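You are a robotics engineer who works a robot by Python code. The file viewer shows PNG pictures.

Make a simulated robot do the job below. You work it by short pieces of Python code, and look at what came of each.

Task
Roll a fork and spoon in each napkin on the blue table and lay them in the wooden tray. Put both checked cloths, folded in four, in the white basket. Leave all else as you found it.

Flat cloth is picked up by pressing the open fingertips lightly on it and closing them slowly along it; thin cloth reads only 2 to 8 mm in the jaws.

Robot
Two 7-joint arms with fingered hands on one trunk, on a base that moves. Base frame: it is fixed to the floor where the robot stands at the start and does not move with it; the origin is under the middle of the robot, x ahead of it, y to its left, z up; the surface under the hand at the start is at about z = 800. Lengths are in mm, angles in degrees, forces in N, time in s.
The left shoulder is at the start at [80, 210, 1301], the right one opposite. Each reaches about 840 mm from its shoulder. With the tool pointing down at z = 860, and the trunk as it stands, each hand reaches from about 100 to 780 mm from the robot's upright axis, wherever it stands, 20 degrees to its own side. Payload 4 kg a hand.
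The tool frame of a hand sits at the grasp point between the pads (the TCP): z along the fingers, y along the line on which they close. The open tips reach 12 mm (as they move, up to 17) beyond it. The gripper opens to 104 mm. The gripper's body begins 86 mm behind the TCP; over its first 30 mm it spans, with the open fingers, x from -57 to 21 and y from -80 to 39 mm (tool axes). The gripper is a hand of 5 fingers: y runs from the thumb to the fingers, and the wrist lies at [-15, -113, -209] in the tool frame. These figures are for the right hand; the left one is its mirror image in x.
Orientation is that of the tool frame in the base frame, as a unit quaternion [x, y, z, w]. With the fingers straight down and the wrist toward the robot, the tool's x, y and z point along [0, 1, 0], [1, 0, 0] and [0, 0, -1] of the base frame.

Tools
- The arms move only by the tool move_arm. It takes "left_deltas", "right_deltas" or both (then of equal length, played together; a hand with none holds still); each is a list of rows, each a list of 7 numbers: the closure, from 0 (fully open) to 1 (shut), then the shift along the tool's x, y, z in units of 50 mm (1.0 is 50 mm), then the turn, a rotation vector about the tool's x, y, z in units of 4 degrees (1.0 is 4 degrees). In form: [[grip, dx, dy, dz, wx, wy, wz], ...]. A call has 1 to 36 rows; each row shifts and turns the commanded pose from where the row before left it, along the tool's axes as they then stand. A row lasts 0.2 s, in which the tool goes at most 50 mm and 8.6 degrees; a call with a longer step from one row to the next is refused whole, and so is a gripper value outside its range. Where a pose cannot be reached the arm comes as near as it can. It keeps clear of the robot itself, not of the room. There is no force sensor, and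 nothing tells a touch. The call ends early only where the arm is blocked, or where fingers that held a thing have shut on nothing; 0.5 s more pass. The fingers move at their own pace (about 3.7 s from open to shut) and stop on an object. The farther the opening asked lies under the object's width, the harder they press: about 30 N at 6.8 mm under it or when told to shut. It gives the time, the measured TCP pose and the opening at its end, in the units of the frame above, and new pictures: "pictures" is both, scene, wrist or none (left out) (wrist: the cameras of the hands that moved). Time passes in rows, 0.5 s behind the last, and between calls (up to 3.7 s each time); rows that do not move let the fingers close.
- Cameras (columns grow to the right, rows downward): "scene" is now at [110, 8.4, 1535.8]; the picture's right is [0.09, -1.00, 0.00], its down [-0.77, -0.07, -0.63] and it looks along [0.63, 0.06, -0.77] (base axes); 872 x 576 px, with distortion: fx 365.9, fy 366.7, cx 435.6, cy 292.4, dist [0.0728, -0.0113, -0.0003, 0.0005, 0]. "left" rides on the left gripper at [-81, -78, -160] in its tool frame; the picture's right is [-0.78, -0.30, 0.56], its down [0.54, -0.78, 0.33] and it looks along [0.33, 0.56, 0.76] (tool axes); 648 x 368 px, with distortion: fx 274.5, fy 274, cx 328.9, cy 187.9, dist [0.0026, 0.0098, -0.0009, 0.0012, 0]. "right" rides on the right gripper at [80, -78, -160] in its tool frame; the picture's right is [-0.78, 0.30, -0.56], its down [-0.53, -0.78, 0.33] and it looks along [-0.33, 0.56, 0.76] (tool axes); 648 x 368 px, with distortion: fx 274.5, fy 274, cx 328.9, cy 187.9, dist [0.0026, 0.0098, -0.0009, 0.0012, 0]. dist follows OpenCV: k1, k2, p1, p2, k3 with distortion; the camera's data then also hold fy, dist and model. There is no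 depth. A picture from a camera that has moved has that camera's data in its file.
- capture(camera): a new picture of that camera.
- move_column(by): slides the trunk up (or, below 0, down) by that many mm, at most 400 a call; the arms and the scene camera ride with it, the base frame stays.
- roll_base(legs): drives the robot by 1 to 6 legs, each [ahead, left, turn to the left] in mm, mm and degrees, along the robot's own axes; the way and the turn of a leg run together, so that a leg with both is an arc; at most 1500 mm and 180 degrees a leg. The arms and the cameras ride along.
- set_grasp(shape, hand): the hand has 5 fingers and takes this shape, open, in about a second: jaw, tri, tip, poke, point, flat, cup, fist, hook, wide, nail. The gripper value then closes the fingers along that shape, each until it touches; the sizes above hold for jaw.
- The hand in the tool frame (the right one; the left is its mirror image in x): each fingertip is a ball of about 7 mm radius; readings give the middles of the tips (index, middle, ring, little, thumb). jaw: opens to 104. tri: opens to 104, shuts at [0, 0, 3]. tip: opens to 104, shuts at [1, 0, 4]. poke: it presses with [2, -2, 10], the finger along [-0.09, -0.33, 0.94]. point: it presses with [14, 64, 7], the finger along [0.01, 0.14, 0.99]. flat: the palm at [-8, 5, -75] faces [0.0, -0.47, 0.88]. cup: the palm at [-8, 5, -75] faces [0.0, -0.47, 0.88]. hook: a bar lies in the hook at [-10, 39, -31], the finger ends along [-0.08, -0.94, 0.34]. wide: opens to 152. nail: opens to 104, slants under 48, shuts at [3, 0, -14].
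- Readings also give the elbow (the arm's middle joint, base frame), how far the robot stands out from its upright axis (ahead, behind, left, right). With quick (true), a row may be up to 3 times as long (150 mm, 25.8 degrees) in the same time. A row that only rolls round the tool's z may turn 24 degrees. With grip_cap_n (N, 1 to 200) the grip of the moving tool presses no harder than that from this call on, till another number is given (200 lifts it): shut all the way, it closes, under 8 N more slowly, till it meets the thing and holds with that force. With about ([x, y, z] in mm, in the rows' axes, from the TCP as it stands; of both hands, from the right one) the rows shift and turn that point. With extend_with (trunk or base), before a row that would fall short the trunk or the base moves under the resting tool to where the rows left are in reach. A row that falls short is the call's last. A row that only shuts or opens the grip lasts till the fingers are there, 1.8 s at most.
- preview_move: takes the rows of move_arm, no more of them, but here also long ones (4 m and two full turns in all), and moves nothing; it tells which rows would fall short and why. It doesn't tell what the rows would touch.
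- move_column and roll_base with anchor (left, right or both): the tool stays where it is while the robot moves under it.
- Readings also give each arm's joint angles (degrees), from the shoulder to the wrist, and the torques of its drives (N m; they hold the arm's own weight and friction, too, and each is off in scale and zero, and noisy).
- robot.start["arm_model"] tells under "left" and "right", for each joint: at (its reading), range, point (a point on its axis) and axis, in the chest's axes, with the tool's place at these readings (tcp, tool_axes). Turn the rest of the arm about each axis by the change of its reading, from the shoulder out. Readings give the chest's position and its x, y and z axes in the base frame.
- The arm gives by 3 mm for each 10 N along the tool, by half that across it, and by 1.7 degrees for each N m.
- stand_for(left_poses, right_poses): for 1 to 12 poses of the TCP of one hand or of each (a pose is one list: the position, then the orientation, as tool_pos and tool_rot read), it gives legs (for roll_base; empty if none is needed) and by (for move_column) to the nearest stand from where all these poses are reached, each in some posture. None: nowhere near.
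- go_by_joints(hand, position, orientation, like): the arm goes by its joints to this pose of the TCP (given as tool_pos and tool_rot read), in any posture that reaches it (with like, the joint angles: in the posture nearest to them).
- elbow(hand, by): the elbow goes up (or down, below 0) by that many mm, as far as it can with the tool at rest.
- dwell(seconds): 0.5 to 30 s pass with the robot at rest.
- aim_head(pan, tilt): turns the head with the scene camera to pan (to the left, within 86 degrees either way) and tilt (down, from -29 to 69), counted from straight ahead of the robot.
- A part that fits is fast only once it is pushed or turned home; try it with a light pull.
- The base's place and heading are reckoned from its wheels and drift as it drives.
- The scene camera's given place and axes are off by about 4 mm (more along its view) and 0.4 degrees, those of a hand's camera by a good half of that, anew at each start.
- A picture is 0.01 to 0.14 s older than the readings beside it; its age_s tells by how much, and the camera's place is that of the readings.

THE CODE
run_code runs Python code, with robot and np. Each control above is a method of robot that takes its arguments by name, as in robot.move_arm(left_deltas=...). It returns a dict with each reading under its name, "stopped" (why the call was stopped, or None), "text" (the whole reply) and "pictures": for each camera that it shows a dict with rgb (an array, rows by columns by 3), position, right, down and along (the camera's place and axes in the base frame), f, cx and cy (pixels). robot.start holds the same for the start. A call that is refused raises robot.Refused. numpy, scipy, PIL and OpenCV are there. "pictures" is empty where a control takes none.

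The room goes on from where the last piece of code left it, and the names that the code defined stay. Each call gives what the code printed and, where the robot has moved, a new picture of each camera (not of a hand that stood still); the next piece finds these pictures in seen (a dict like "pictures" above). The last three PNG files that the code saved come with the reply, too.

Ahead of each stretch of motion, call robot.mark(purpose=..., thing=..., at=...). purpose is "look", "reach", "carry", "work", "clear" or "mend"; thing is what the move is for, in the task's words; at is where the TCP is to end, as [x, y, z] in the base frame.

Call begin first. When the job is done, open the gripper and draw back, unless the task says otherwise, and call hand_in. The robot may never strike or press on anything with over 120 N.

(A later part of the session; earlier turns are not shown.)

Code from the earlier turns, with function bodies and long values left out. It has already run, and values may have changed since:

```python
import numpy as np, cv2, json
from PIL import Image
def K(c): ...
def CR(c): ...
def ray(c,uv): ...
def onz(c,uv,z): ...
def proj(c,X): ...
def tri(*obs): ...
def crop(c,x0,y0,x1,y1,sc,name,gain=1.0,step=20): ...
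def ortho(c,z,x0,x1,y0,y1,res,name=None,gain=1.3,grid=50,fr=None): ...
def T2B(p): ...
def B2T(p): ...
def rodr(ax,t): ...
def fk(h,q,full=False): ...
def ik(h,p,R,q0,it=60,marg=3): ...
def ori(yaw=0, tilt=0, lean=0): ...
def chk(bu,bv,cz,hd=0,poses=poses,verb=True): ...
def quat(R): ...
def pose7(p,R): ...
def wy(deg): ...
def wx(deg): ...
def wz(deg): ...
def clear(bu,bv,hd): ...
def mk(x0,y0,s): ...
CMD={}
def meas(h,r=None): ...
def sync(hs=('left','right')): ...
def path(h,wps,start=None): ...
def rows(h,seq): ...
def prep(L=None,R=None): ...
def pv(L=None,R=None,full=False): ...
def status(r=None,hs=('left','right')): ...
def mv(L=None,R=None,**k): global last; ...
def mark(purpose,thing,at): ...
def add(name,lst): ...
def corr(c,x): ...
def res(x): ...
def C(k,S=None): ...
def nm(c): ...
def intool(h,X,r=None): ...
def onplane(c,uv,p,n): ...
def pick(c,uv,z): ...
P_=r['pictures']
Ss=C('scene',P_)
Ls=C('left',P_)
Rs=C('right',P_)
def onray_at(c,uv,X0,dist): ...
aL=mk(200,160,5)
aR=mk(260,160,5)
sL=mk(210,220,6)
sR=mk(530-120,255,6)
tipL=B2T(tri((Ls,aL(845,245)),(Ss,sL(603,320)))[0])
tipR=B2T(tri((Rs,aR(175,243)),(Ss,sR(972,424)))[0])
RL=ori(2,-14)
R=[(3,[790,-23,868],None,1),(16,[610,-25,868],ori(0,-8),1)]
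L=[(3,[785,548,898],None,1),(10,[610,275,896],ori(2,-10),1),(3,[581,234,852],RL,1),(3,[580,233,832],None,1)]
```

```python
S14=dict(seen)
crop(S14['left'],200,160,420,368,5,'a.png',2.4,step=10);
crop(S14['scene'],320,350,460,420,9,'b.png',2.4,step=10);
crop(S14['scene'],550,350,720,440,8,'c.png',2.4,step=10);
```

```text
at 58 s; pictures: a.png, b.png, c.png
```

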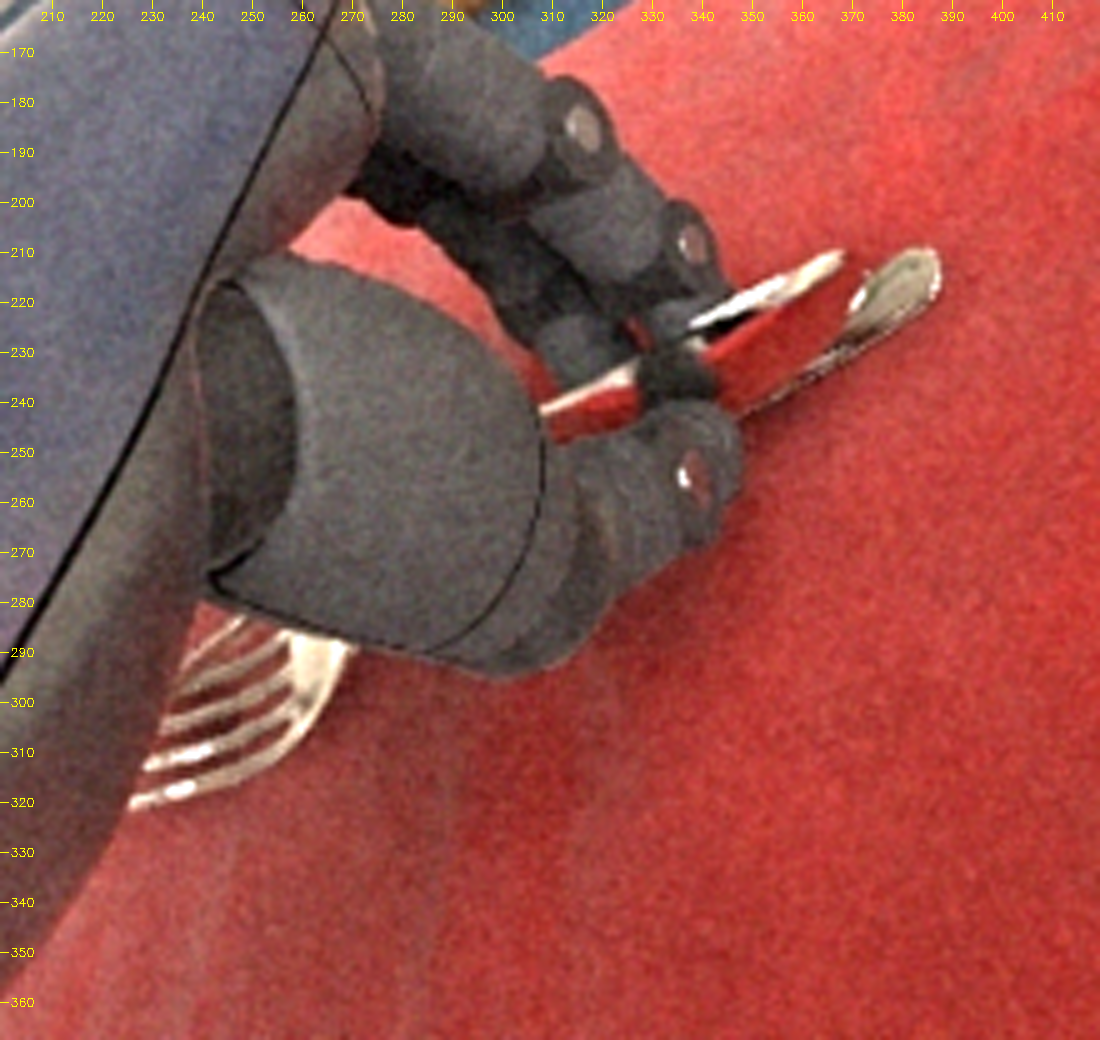

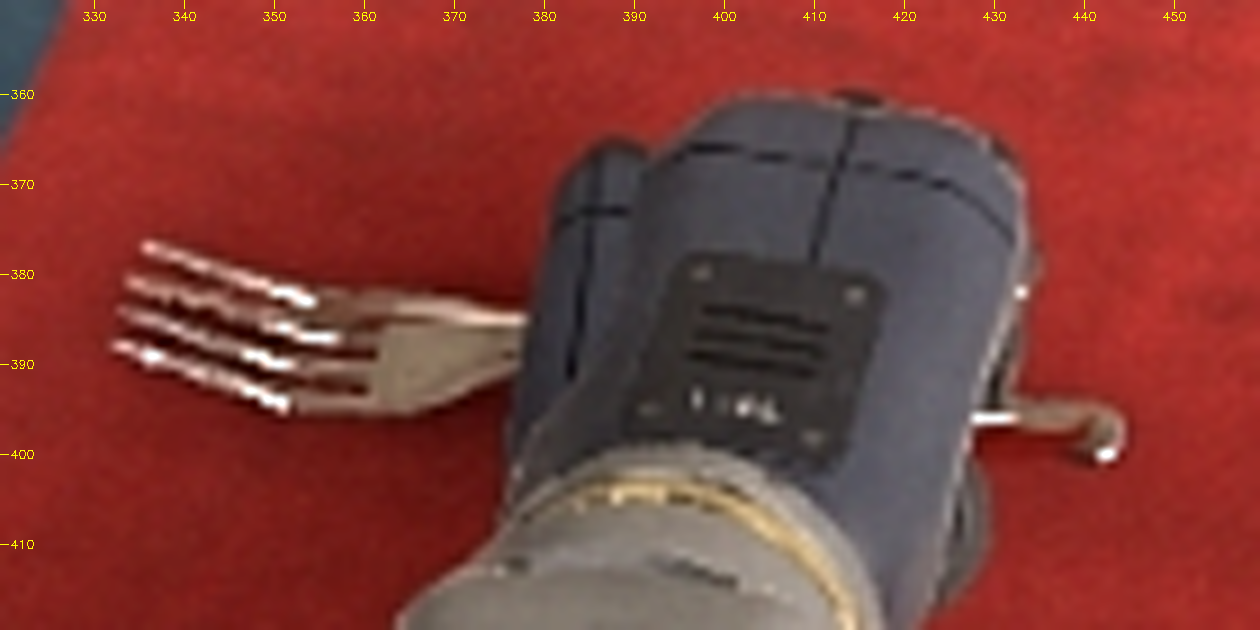

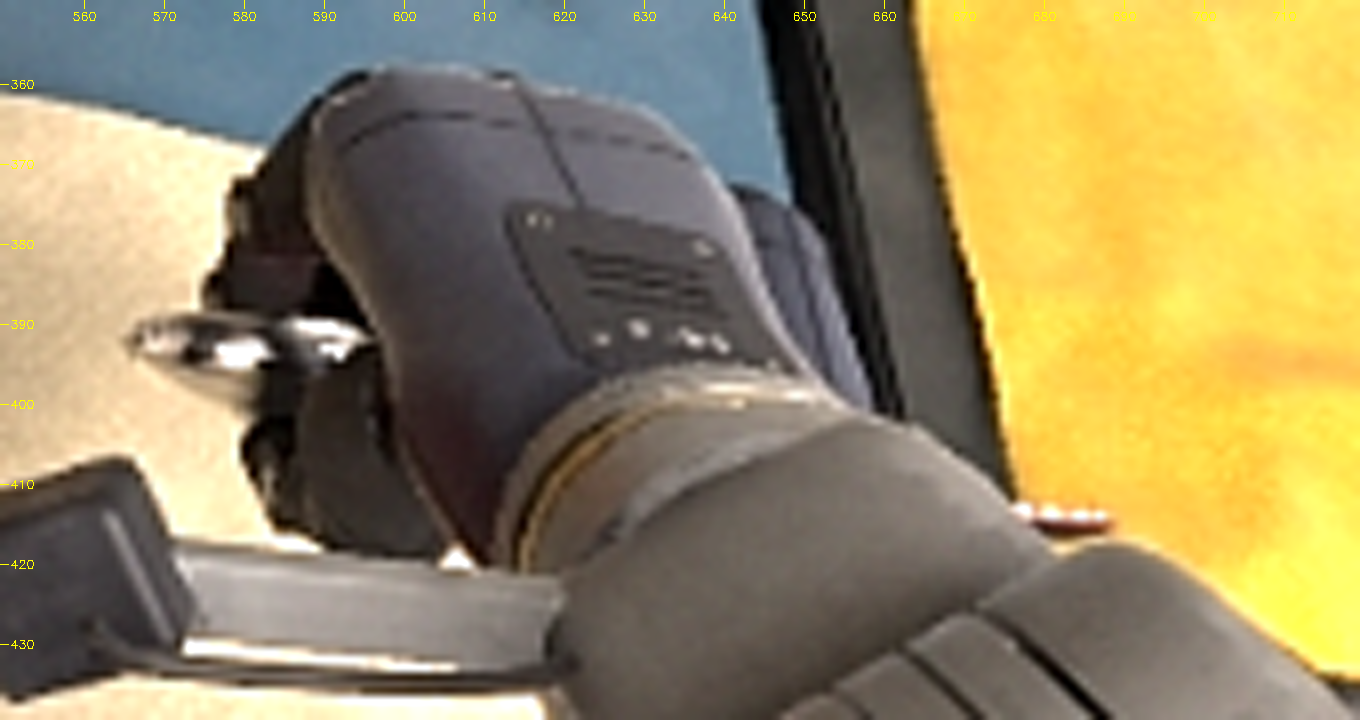

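```python
r=mv([(2,[577,233,827],None,1),(1,None,None,0.62)])
mark("clear","spoon on the red napkin",[660,400,890])
r=mv([(3,[575,238,868],None,0.62),(6,[660,400,890],ori(0,0),0.62)])
Ss=C('scene',S14);Rs=C('right',S14)
tipR=B2T(tri((Rs,(294,209)),(Ss,(565.5,392)))[0]);print(tipR,intool('right',tipR))
for X in onray_at(Ss,(688,414.5),tipR,188): print('R',X,intool('right',X))
```

```text
NOTE ["left joints allow a turn about the tool's z of: [360.0, -40.0]"]
t 60.4 stopped None chest [ 226.4  141.4 1186.1]
left pos [577.1 232.4 826.4] err [ 0.1 -0.6 -0.6] rot err [ 0.1  0.1 -0.2] open 40.0 g 0.62
   q [  49.   43. -128.  122.  -19.  -88.   86.] tau [-0.5  5.   1.   5.  -1.   0.1 -0.1] elb [396. 541. 975.]
   tips [[-9.2, 25.8, 2.9], [9.2, 26.7, 4.1], [25.2, -6.1, -57.1], [37.0, -8.2, -63.0], [0.6, -28.5, 3.0]] low z [822.8 821.8 873.4 878.7 809.7]
NOTE ["left joints allow a turn about the tool's z of: [210.0, -120.0]"]
t 62.8 stopped None chest [ 226.5  142.  1185.3]
left pos [660.3 400.5 889.8] err [ 0.3  0.5 -0.2] rot err [-0.1 -0.2  0. ] open 40.0 g 0.62
   q [ 69.  69. -99. 117.  40. -65.  49.] tau [-0.5  7.7  2.5  2.5 -0.5  0.7 -0.1] elb [ 340.  635. 1082.]
   tips [[-9.2, 25.8, 2.9], [9.2, 26.7, 4.1], [25.3, -6.1, -55.4], [36.1, -8.3, -61.9], [0.6, -28.5, 3.0]] low z [880.  878.8 938.1 944.6 879.7]
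[621.7   3.7 863.3] [28.1 11.6  7. ]
R [ 546.1  -82.5 1012.3] [ -57.9  -43.  -151. ]
R [ 633.4 -183.   844.6] [-158.6   20.5   27. ]
at 63 s; pictures: scene, left
```

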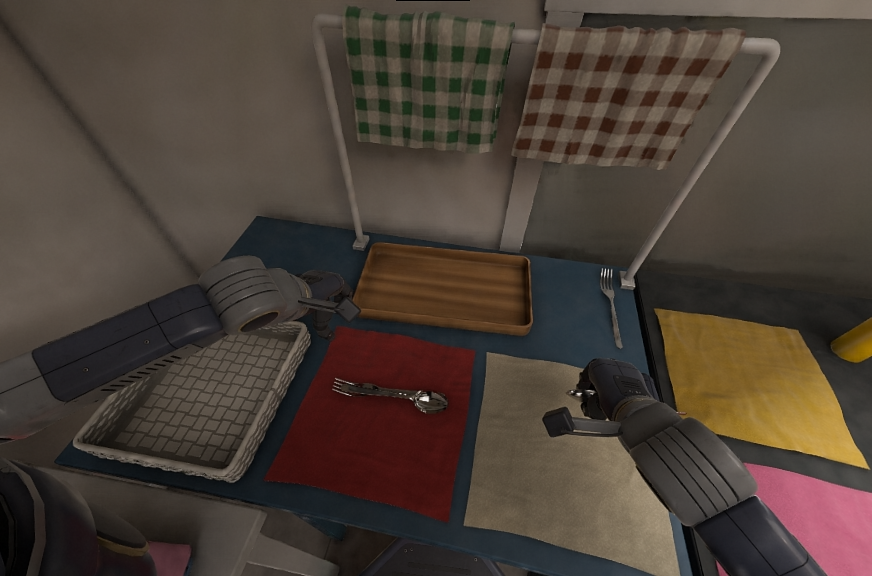

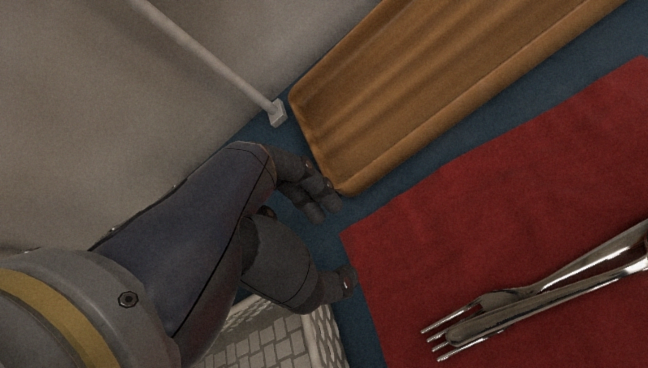

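```python
mark("carry","spoon to the beige napkin",[580,57,828])
r=mv(None,[(4,[583,54,852],ori(-4.5,-14),1),(3,[580,57,827],None,1),(1,None,None,0.62)])
mark("reach","right fork",[860,-108,870])
R=[(3,[580,52,868],None,0.62),(15,[858,-108,880],wy(-5)@ori(92),0.66)]
pv(None,R)
```

```text
NOTE ["right joints allow a turn about the tool's z of: [160.0, -90.0]"]
t 65.8 stopped None chest [ 226.6  142.3 1185.7]
right pos [579.6  57.9 827.4] err [-0.4  0.9  0.4] rot err [-0.   0.1  0.2] open 39.4 g 0.62
   q [  74.   36. -142.  127.  -30.  -91.   83.] tau [ 0.4  3.   2.   5.9 -0.8  0.   0.1] elb [ 382. -239.  952.]
   tips [[8.5, 26.0, 4.0], [-8.0, 26.1, 4.7], [-24.2, -6.9, -56.2], [-36.4, -8.9, -62.8], [0.2, -28.6, 2.7]] low z [822.8 822.1 873.3 879.2 810.9]
right_deltas 18 max step 31.7 9.7
every row is in reach
right fingertips at the last pose, as now bent (base frame): [[799.0, -296.0, 876.0], [816.0, -300.0, 877.0], [820.0, -334.0, 938.0], [829.0, -339.0, 946.0], [796.0, -351.0, 878.0]]
at 66 s; pictures: scene, right
```

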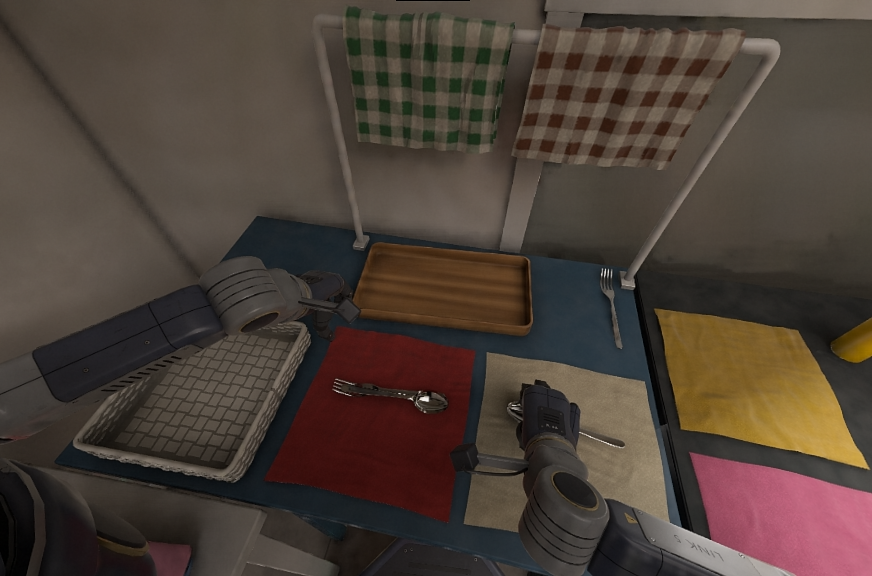

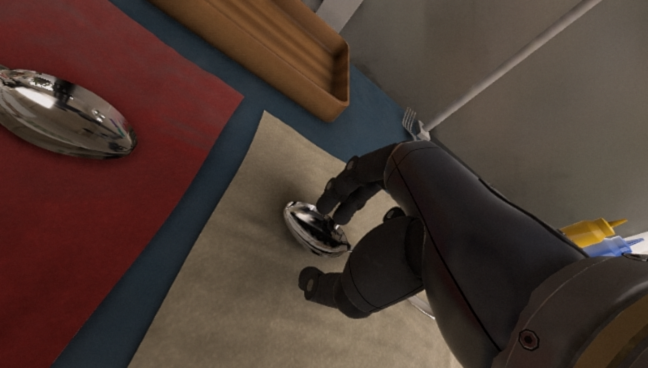

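```python
for ln,yw in ((-1,92),(-3,90),(-5,90)):
    R=[(3,[580,52,868],None,0.62),(17,[872,-107,870],wx(2)@wy(ln)@ori(yw),0.72),(4,[879,-107,811],None,0.72)]
    pv(None,R)
```

```text
right_deltas 24 max step 28.4 8.5
right hand would fall short: row 22, 23 (row 22: joint 4 at its end (1 is at the shoulder); short by 20.0 mm and 0.0 degrees; the last pose is in reach with the trunk moved by -100.0 mm; with extend_with the robot looks for a place from which the rows are in reach)
right fingertips at the last pose, as now bent (base frame): [[819.0, -300.0, 808.0], [836.0, -304.0, 808.0], [844.0, -342.0, 867.0], [854.0, -346.0, 875.0], [816.0, -355.0, 807.0]]
right_deltas 24 max step 28.4 8.3
right hand would fall short: row 23 (row 23: joint 4 at its end (1 is at the shoulder); short by 7.0 mm and 0.0 degrees; the last pose is in reach with the trunk moved by -50.0 mm; with extend_with the robot looks for a place from which the rows are in reach)
right fingertips at the last pose, as now bent (base frame): [[821.0, -300.0, 808.0], [837.0, -304.0, 809.0], [841.0, -342.0, 868.0], [851.0, -347.0, 876.0], [815.0, -355.0, 807.0]]
right_deltas 24 max step 28.4 8.3
every row is in reach
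right fingertips at the last pose, as now bent (base frame): [[821.0, -300.0, 808.0], [837.0, -305.0, 809.0], [839.0, -342.0, 869.0], [849.0, -347.0, 877.0], [815.0, -355.0, 808.0]]
at 66 s; pictures: scene
```

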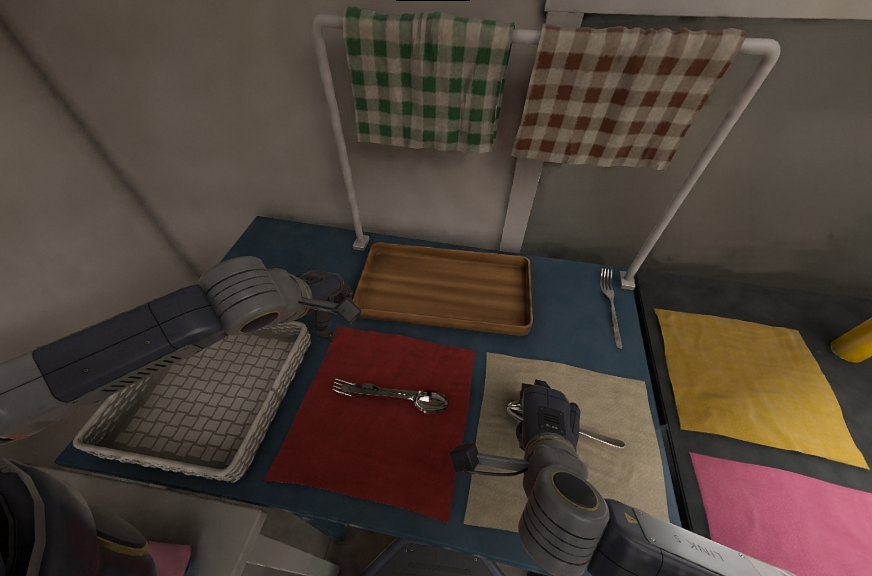

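```python
Rf2=wx(2)@wy(-6)@ori(90.5)
R=[(3,[580,52,868],None,0.62),(17,[868,-107,868],Rf2,0.72),(3,[876,-107,826],None,0.75)]
mark("reach","right fork",[876,-107,812])
r=mv(None,R,pictures='both')
ortho(C('right',r['pictures']),810,760,970,-180,-40,0.2,'a.png',gain=2,grid=10,fr=T2B);
```

```text
NOTE ["right joints allow a turn about the tool's z of: [60.0, 0.0]"]
t 72.4 stopped None chest [ 227.9  141.8 1186.8]
right pos [ 876.4 -106.5  827.1] err [0.4 0.5 1.1] rot err [-0.1  0.  -0.2] open 28.1 g 0.75
   q [  31.   74.  -82.   17.  118.  -80. -109.] tau [ 0.1 15.   2.6  1.8  0.9 -0.3  0.1] elb [ 575. -202. 1100.]
   tips [[8.5, 19.8, 4.1], [-9.5, 19.8, 3.1], [-24.2, -6.9, -56.2], [-35.7, -8.3, -61.8], [-0.1, -21.2, 3.0]] low z [815.8 818.6 878.3 885.  816.5]
at 72 s; pictures: scene, right, a.png
```

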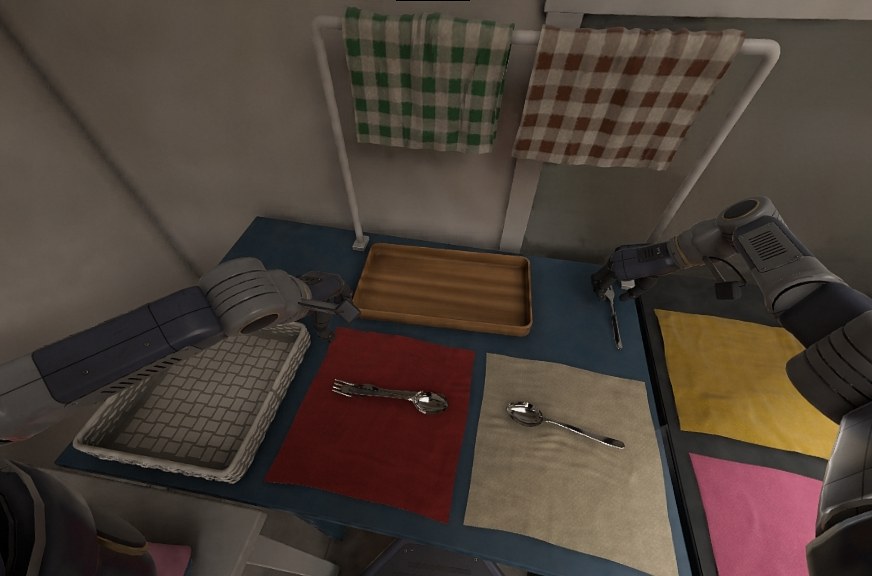

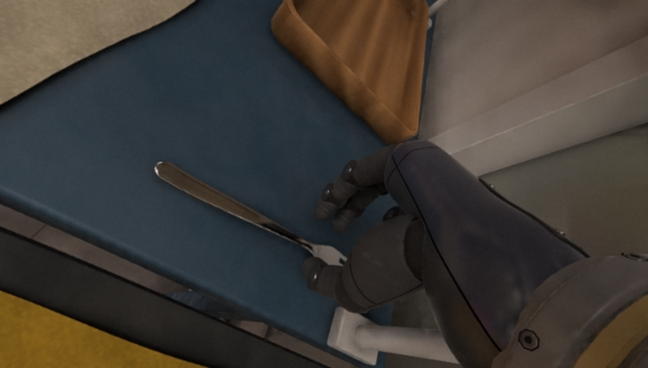

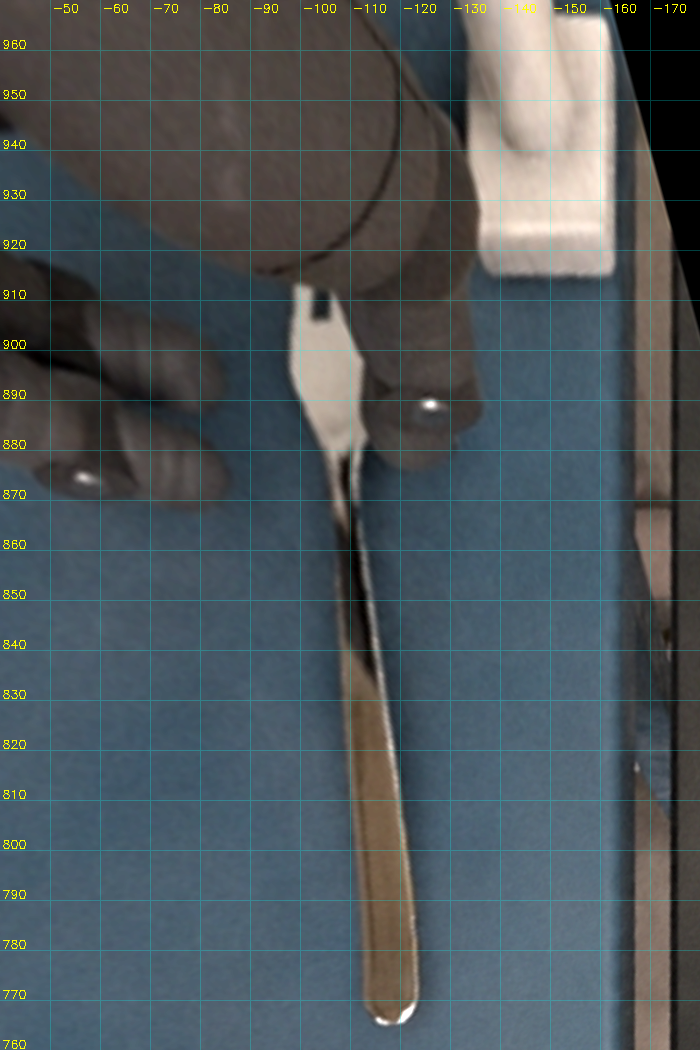

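```python
r=mv(None,[(3,[875.5,-109.5,810],None,0.75),(1,None,None,1.0),(1,None,None,1.0)],grip_cap_n=8)
p=CMD['right'][0]
mark("carry","fork to the beige napkin",[872,-109,846])
r=mv(None,[(p+[-0.1*z,0,z],CMD['right'][1],1.0) for z in (6,14,22,30,38)],pictures='both')
P_=r['pictures']
crop(P_['right'],140,110,420,340,5,'a.png',2.4,step=10);
crop(P_['scene'],570,230,680,360,8,'b.png',2.4,step=10);
ortho(C('scene',P_),808,500,720,-160,450,0.4,'c.png',gain=1.8,grid=20,fr=T2B);
```

```text
NOTE ["right joints allow a turn about the tool's z of: [60.0, 0.0]"]
t 75.3 stopped None chest [ 228.   142.1 1186.7]
right pos [ 876.2 -108.9  811.4] err [0.7 0.6 1.4] rot err [-0.   0.  -0.2] open 1.6 g 1.0
   q [  29.   72.  -81.   12.  117.  -81. -112.] tau [ 0.9 13.5  1.6  1.9  0.7 -0.4  0.1] elb [ 578. -192. 1094.]
   tips [[7.9, 2.5, 3.3], [-8.9, 2.9, 1.7], [-25.2, -7.0, -61.0], [-35.3, -7.3, -66.8], [0.7, -4.9, 1.6]] low z [800.4 803.7 867.4 874.2 802.6]
NOTE ["right joints allow a turn about the tool's z of: [60.0, -10.0]"]
t 76.8 stopped None chest [ 227.9  141.8 1185.9]
right pos [ 871.3 -109.8  848.7] err [-0.4 -0.3  0.7] rot err [-0.1  0.  -0.2] open 0.0 g 1.0
   q [  35.   76.  -85.   24.  119.  -80. -105.] tau [ 0.1 14.3  3.4  1.8  1.  -0.3  0. ] elb [ 566. -222. 1110.]
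   tips [[9.1, 3.5, 3.7], [-8.7, 4.2, 3.3], [-25.4, -5.9, -62.4], [-36.8, -6.9, -67.4], [-0.2, -5.8, 2.2]] low z [837.2 839.5 906.2 912.3 839.4]
at 77 s; pictures: scene, right, a.png, b.png, c.png
```

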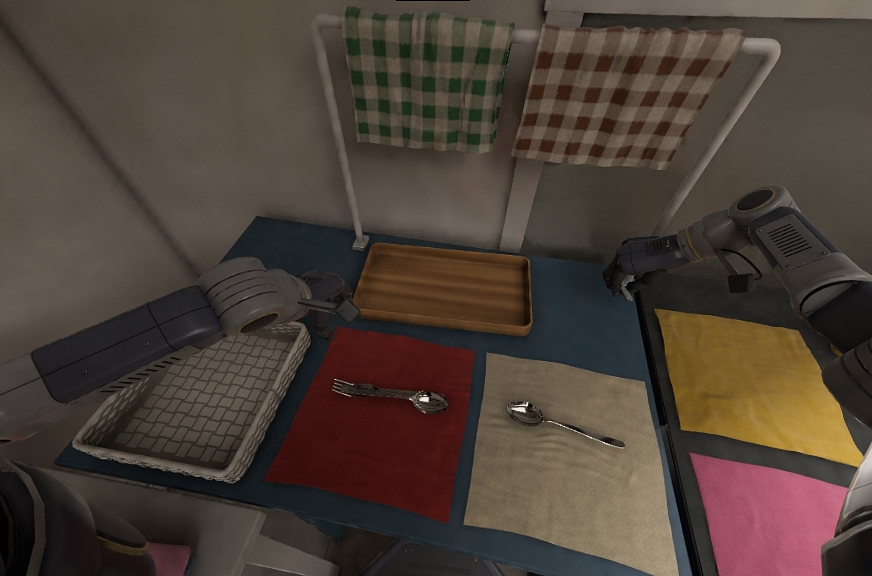

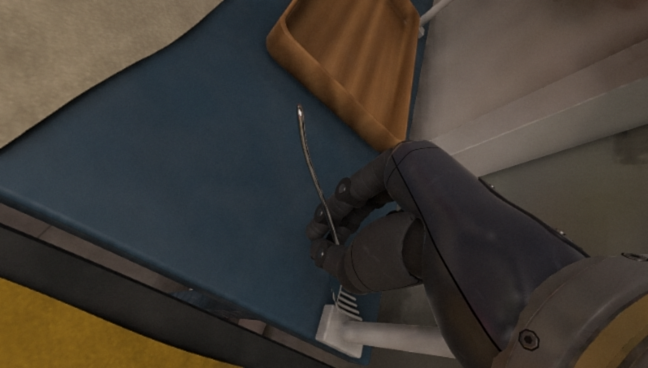

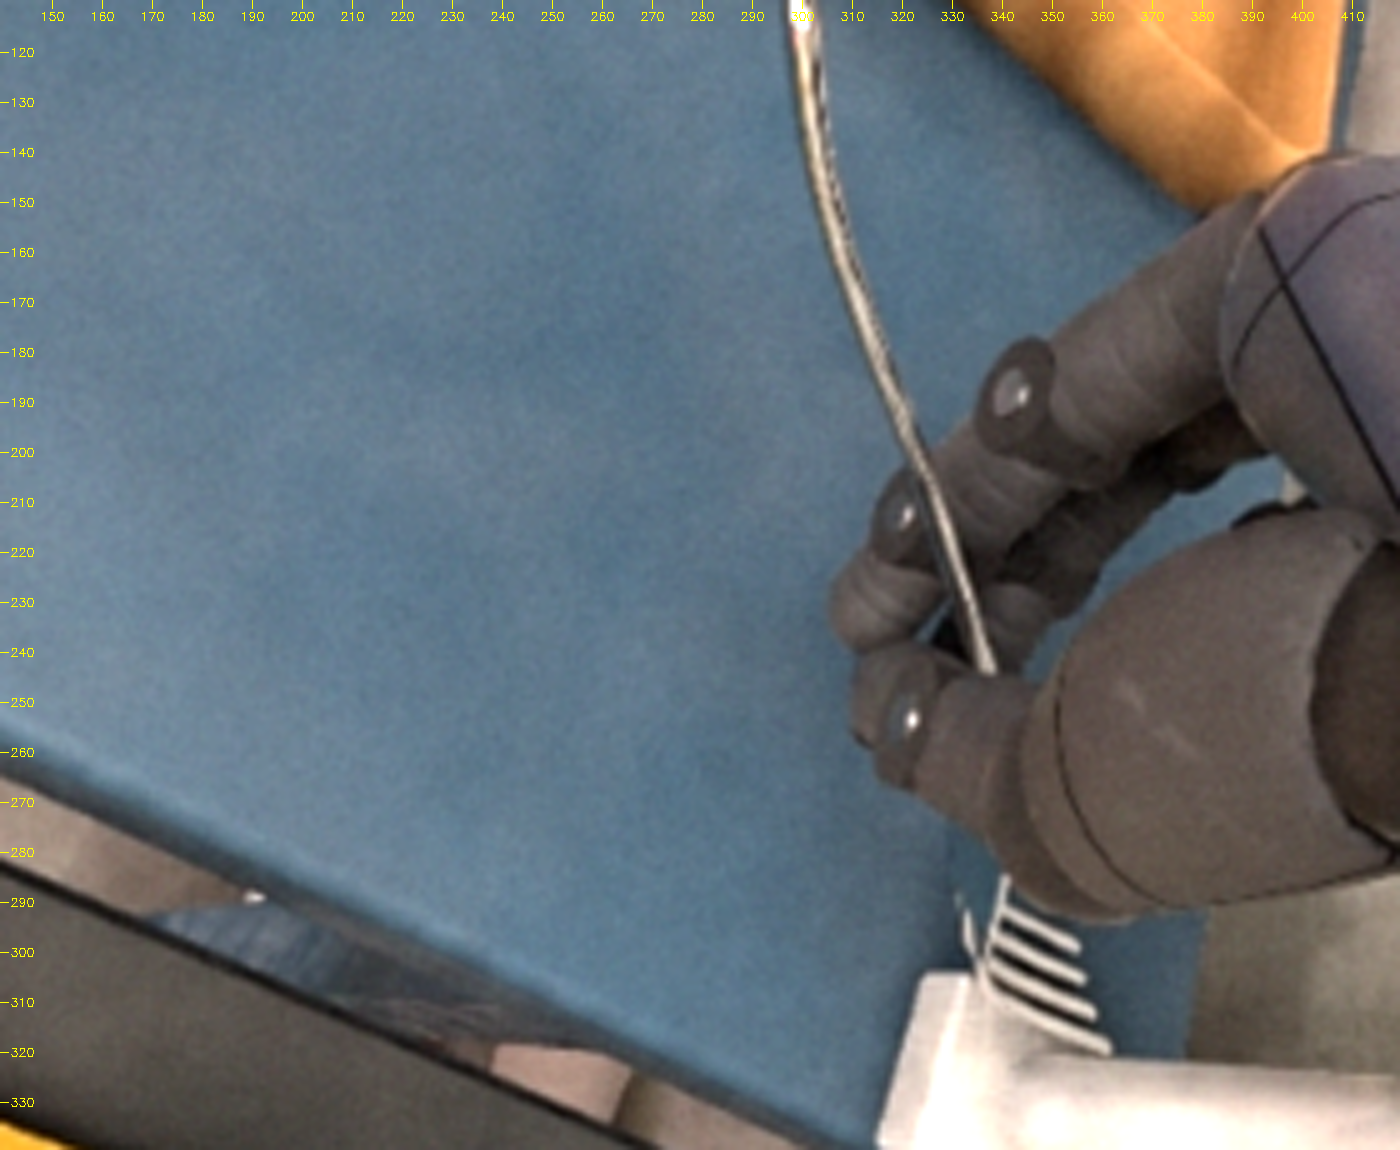

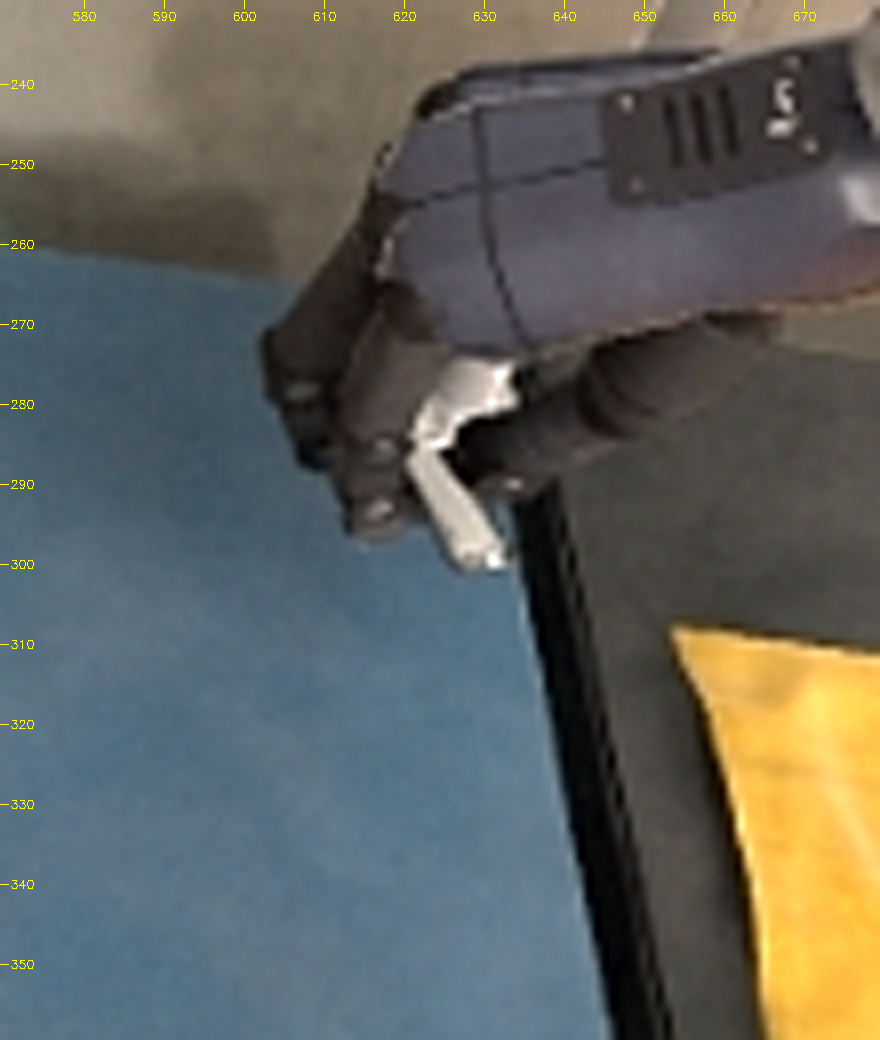

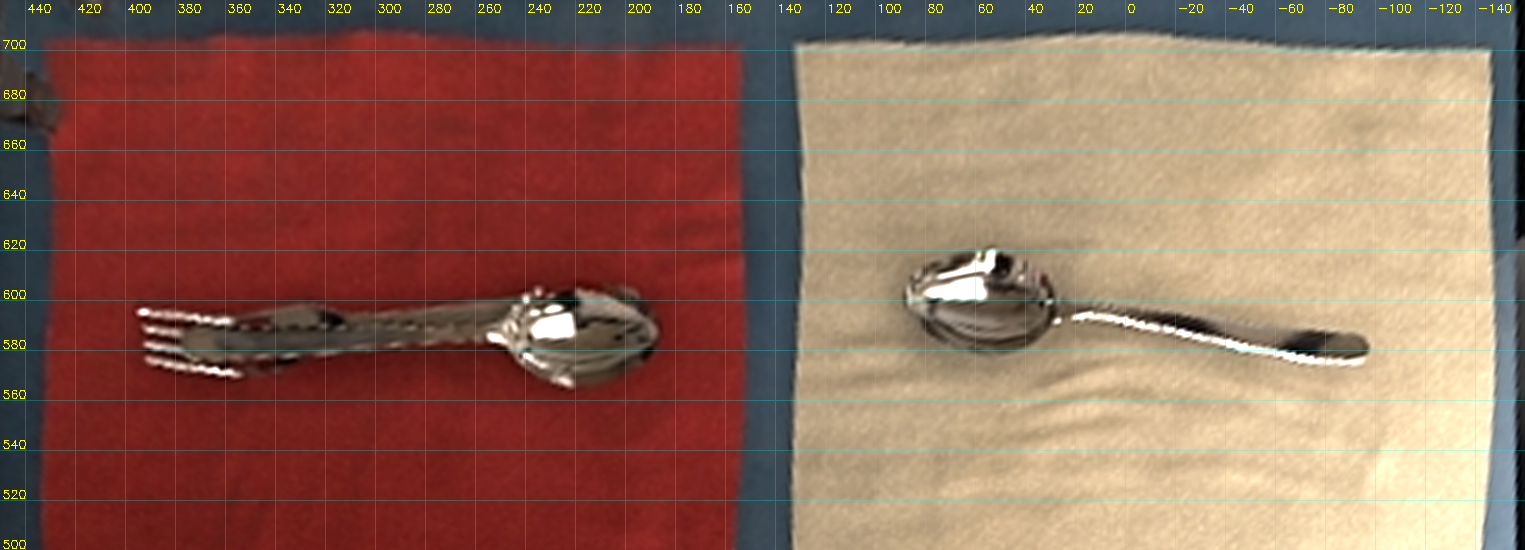

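```python
S15=dict(P_);Rs=C('right',S15);Ss=C('scene',S15)
X,e=tri((Rs,(299.8,104)),(Ss,(629.7,300.3)));E=B2T(X);print(E,intool('right',E),e)
for uv in [(361.5,319.5),(358.3,312.3),(356.3,305.4),(355.2,298.5)]:
    for X in onray_at(Rs,uv,E,196.5)[1:]: print(X,intool('right',X))
crop(S15['right'],260,80,420,340,5,'a.png',2.4,step=10);
```

```text
[793.3 -94.5 911. ] [ 71.1  17.5 -69.7] [0.6, 0.6]
[ 958.3 -133.3  811.7] [-82.6 -25.1  45.1]
[ 956.9 -127.8  807.5] [-80.8 -19.7  49.4]
[ 955.9 -122.1  804.2] [-79.4 -14.2  52.7]
[ 955.1 -116.1  801.6] [-78.3  -8.2  55.4]
at 77 s; pictures: a.png
```

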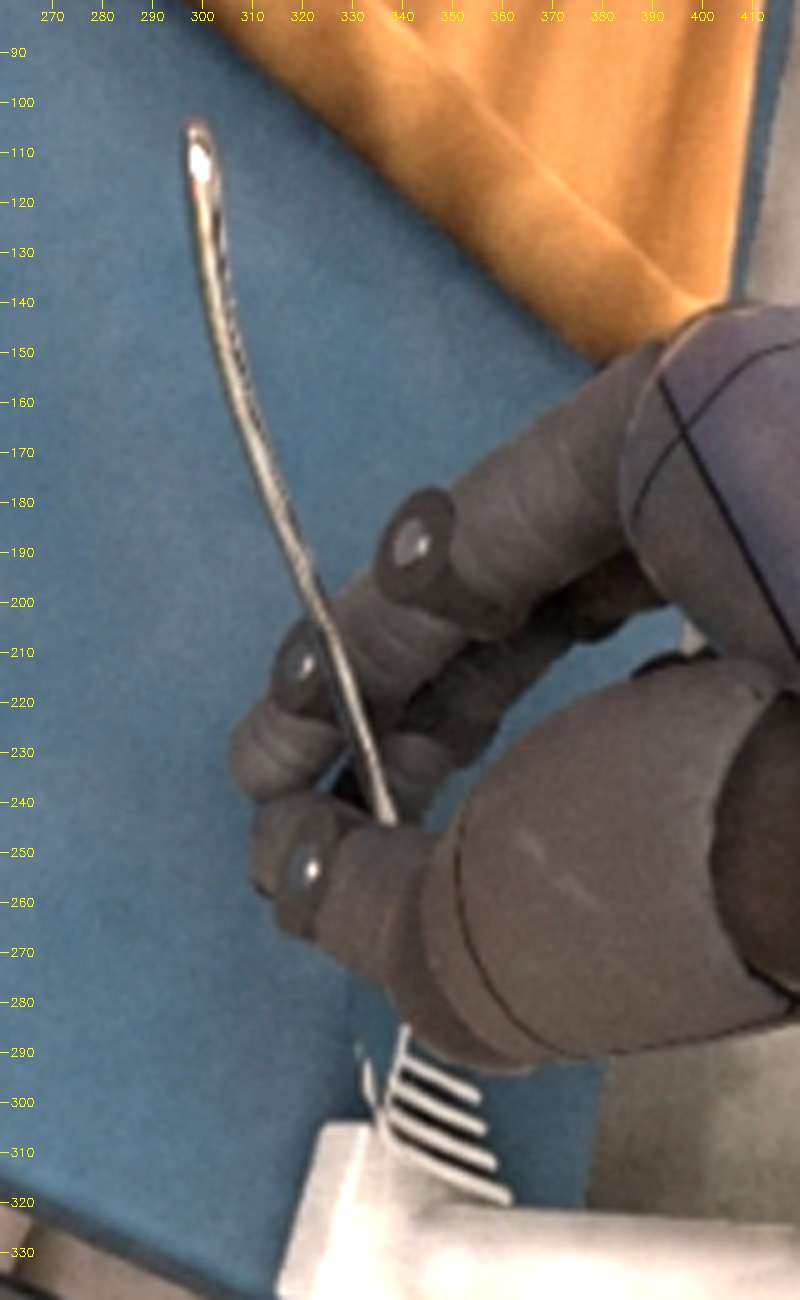

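```python
mark("mend","fork: draw it nearer and take it anew",[795,-62,812])
R=[(3,[862,-106,826],wx(1)@wy(-5)@ori(88),1),(8,[802,-67,822],ori(46),1),(2,[798,-63,812.5],None,1),(1,None,None,0.76)]
r=mv(None,R,pictures='both')
P_=r['pictures']
im=np.hstack([ortho(C('right',P_),811,700,900,-160,40,0.25,None,gain=2,grid=10,fr=T2B),ortho(C('scene',P_),811,700,900,-160,40,0.25,None,gain=2,grid=10,fr=T2B)]);Image.fromarray(im).save('a.png')
```

```text
NOTE ["right joints allow a turn about the tool's z of: [10.0, -100.0]"]
t 80.5 stopped None chest [ 227.4  141.7 1186. ]
right pos [797.3 -62.4 813.7] err [-0.7  0.6  1.2] rot err [ 0.1 -0.   0.2] open 25.4 g 0.76
   q [  59.   75. -106.   77.   97.  -38.  -30.] tau [ 0.3 10.8  5.7  2.2  0.4  0.6  0.1] elb [ 483. -305. 1114.]
   tips [[8.1, 18.3, 3.9], [-8.4, 19.1, 4.4], [-24.7, -7.1, -55.6], [-36.7, -8.1, -62.4], [-0.5, -19.9, 2.9]] low z [802.8 802.3 862.3 869.  803.8]
at 81 s; pictures: scene, right, a.png
```

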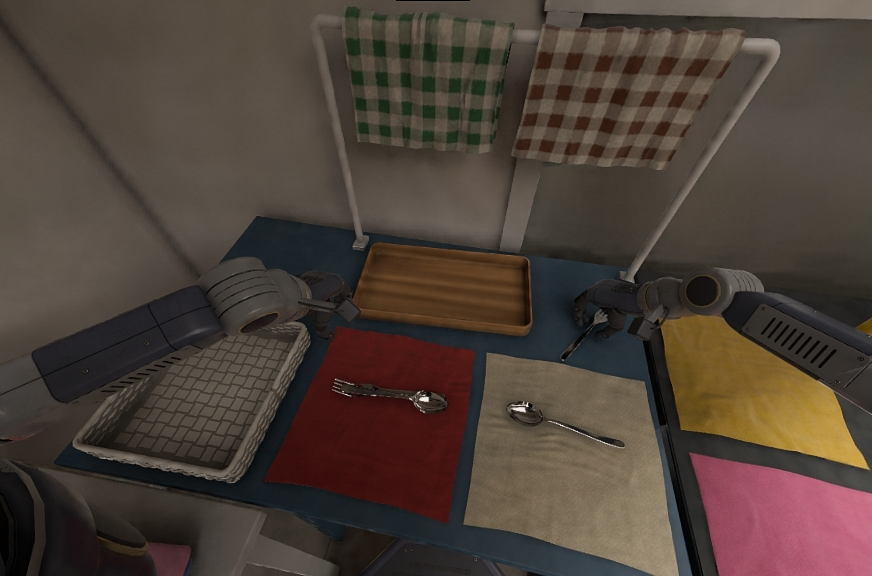

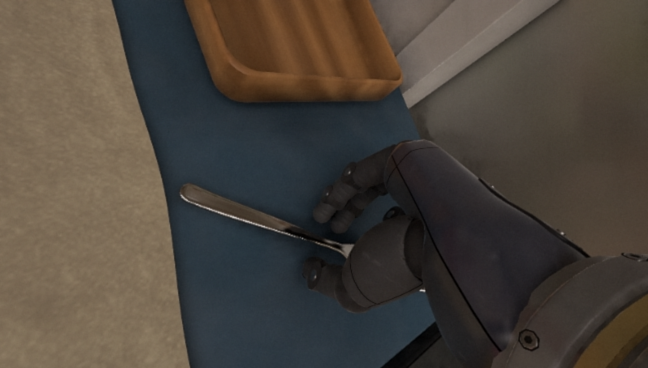

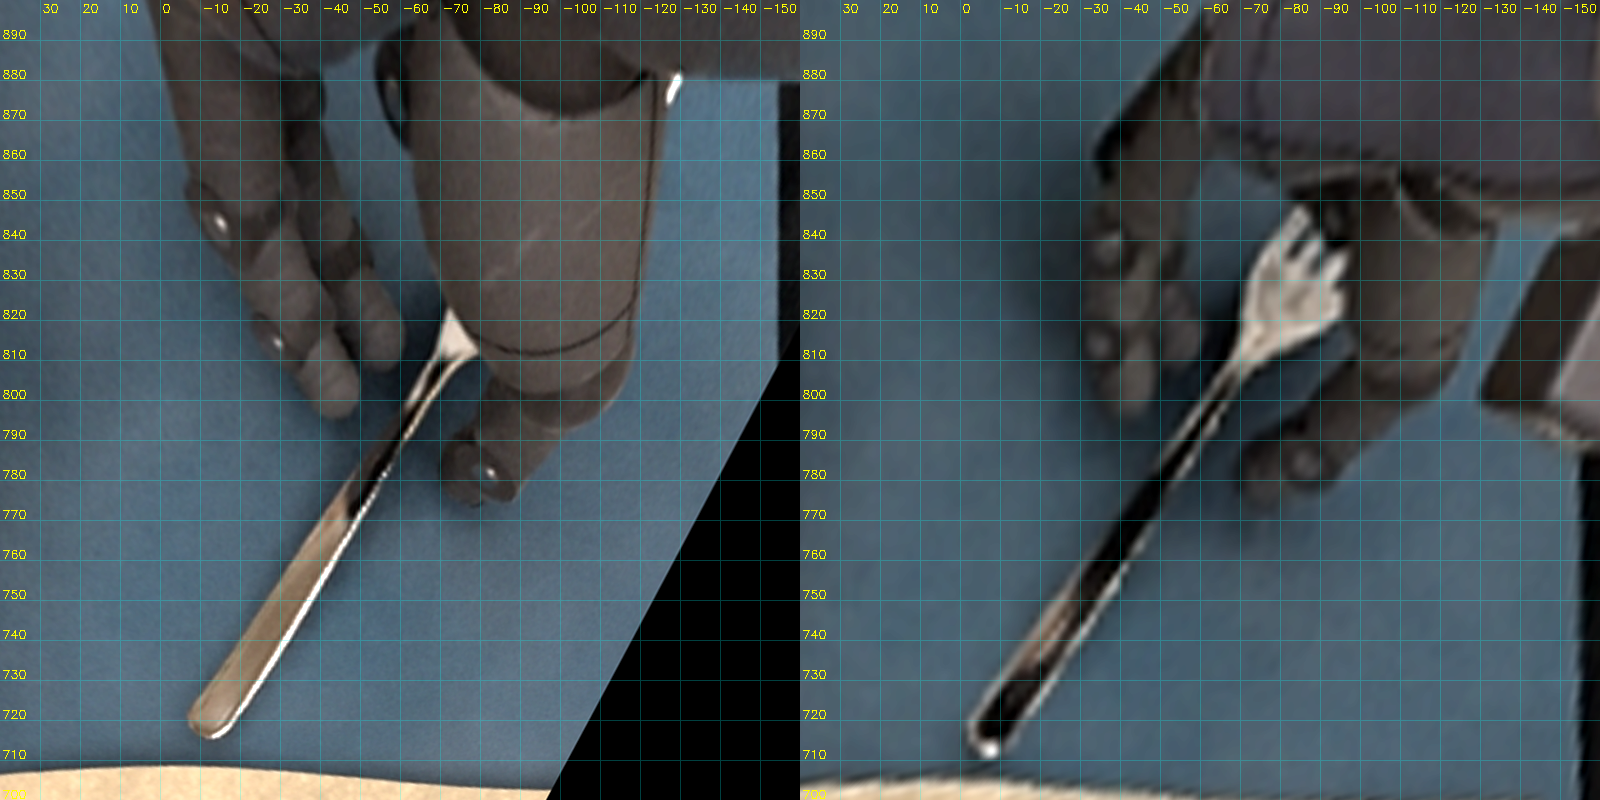

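```python
Rq=ori(56.6,-18,-8)
r=mv(None,[(5,[797.8,-63.5,815.3],Rq,0.86),(1,None,None,0.86),(1,None,None,1.0),(1,None,None,1.0)],grip_cap_n=7,pictures='both')
P_=r['pictures']
crop(P_['right'],160,120,440,340,5,'a.png',2.4,step=10);
crop(P_['scene'],550,280,660,380,9,'b.png',2.4,step=10);
```

```text
NOTE ["right joints allow a turn about the tool's z of: [10.0, -140.0]"]
t 83.5 stopped None chest [ 226.7  141.9 1186. ]
right pos [796.6 -63.1 818.2] err [-1.2  0.4  2.9] rot err [ 0.1  0.1 -0.2] open 0.3 g 1.0
   q [ 72.  58. -96.  78. 106. -37. -68.] tau [0.6 8.8 4.3 3.3 0.3 0.2 0.1] elb [ 410. -303. 1031.]
   tips [[8.3, 5.5, 3.1], [-7.8, 6.7, 4.2], [-25.2, -7.3, -61.7], [-36.6, -8.2, -66.1], [0.7, -5.0, 2.0]] low z [808.9 810.3 870.3 875.7 807.7]
at 84 s; pictures: scene, right, a.png, b.png
```

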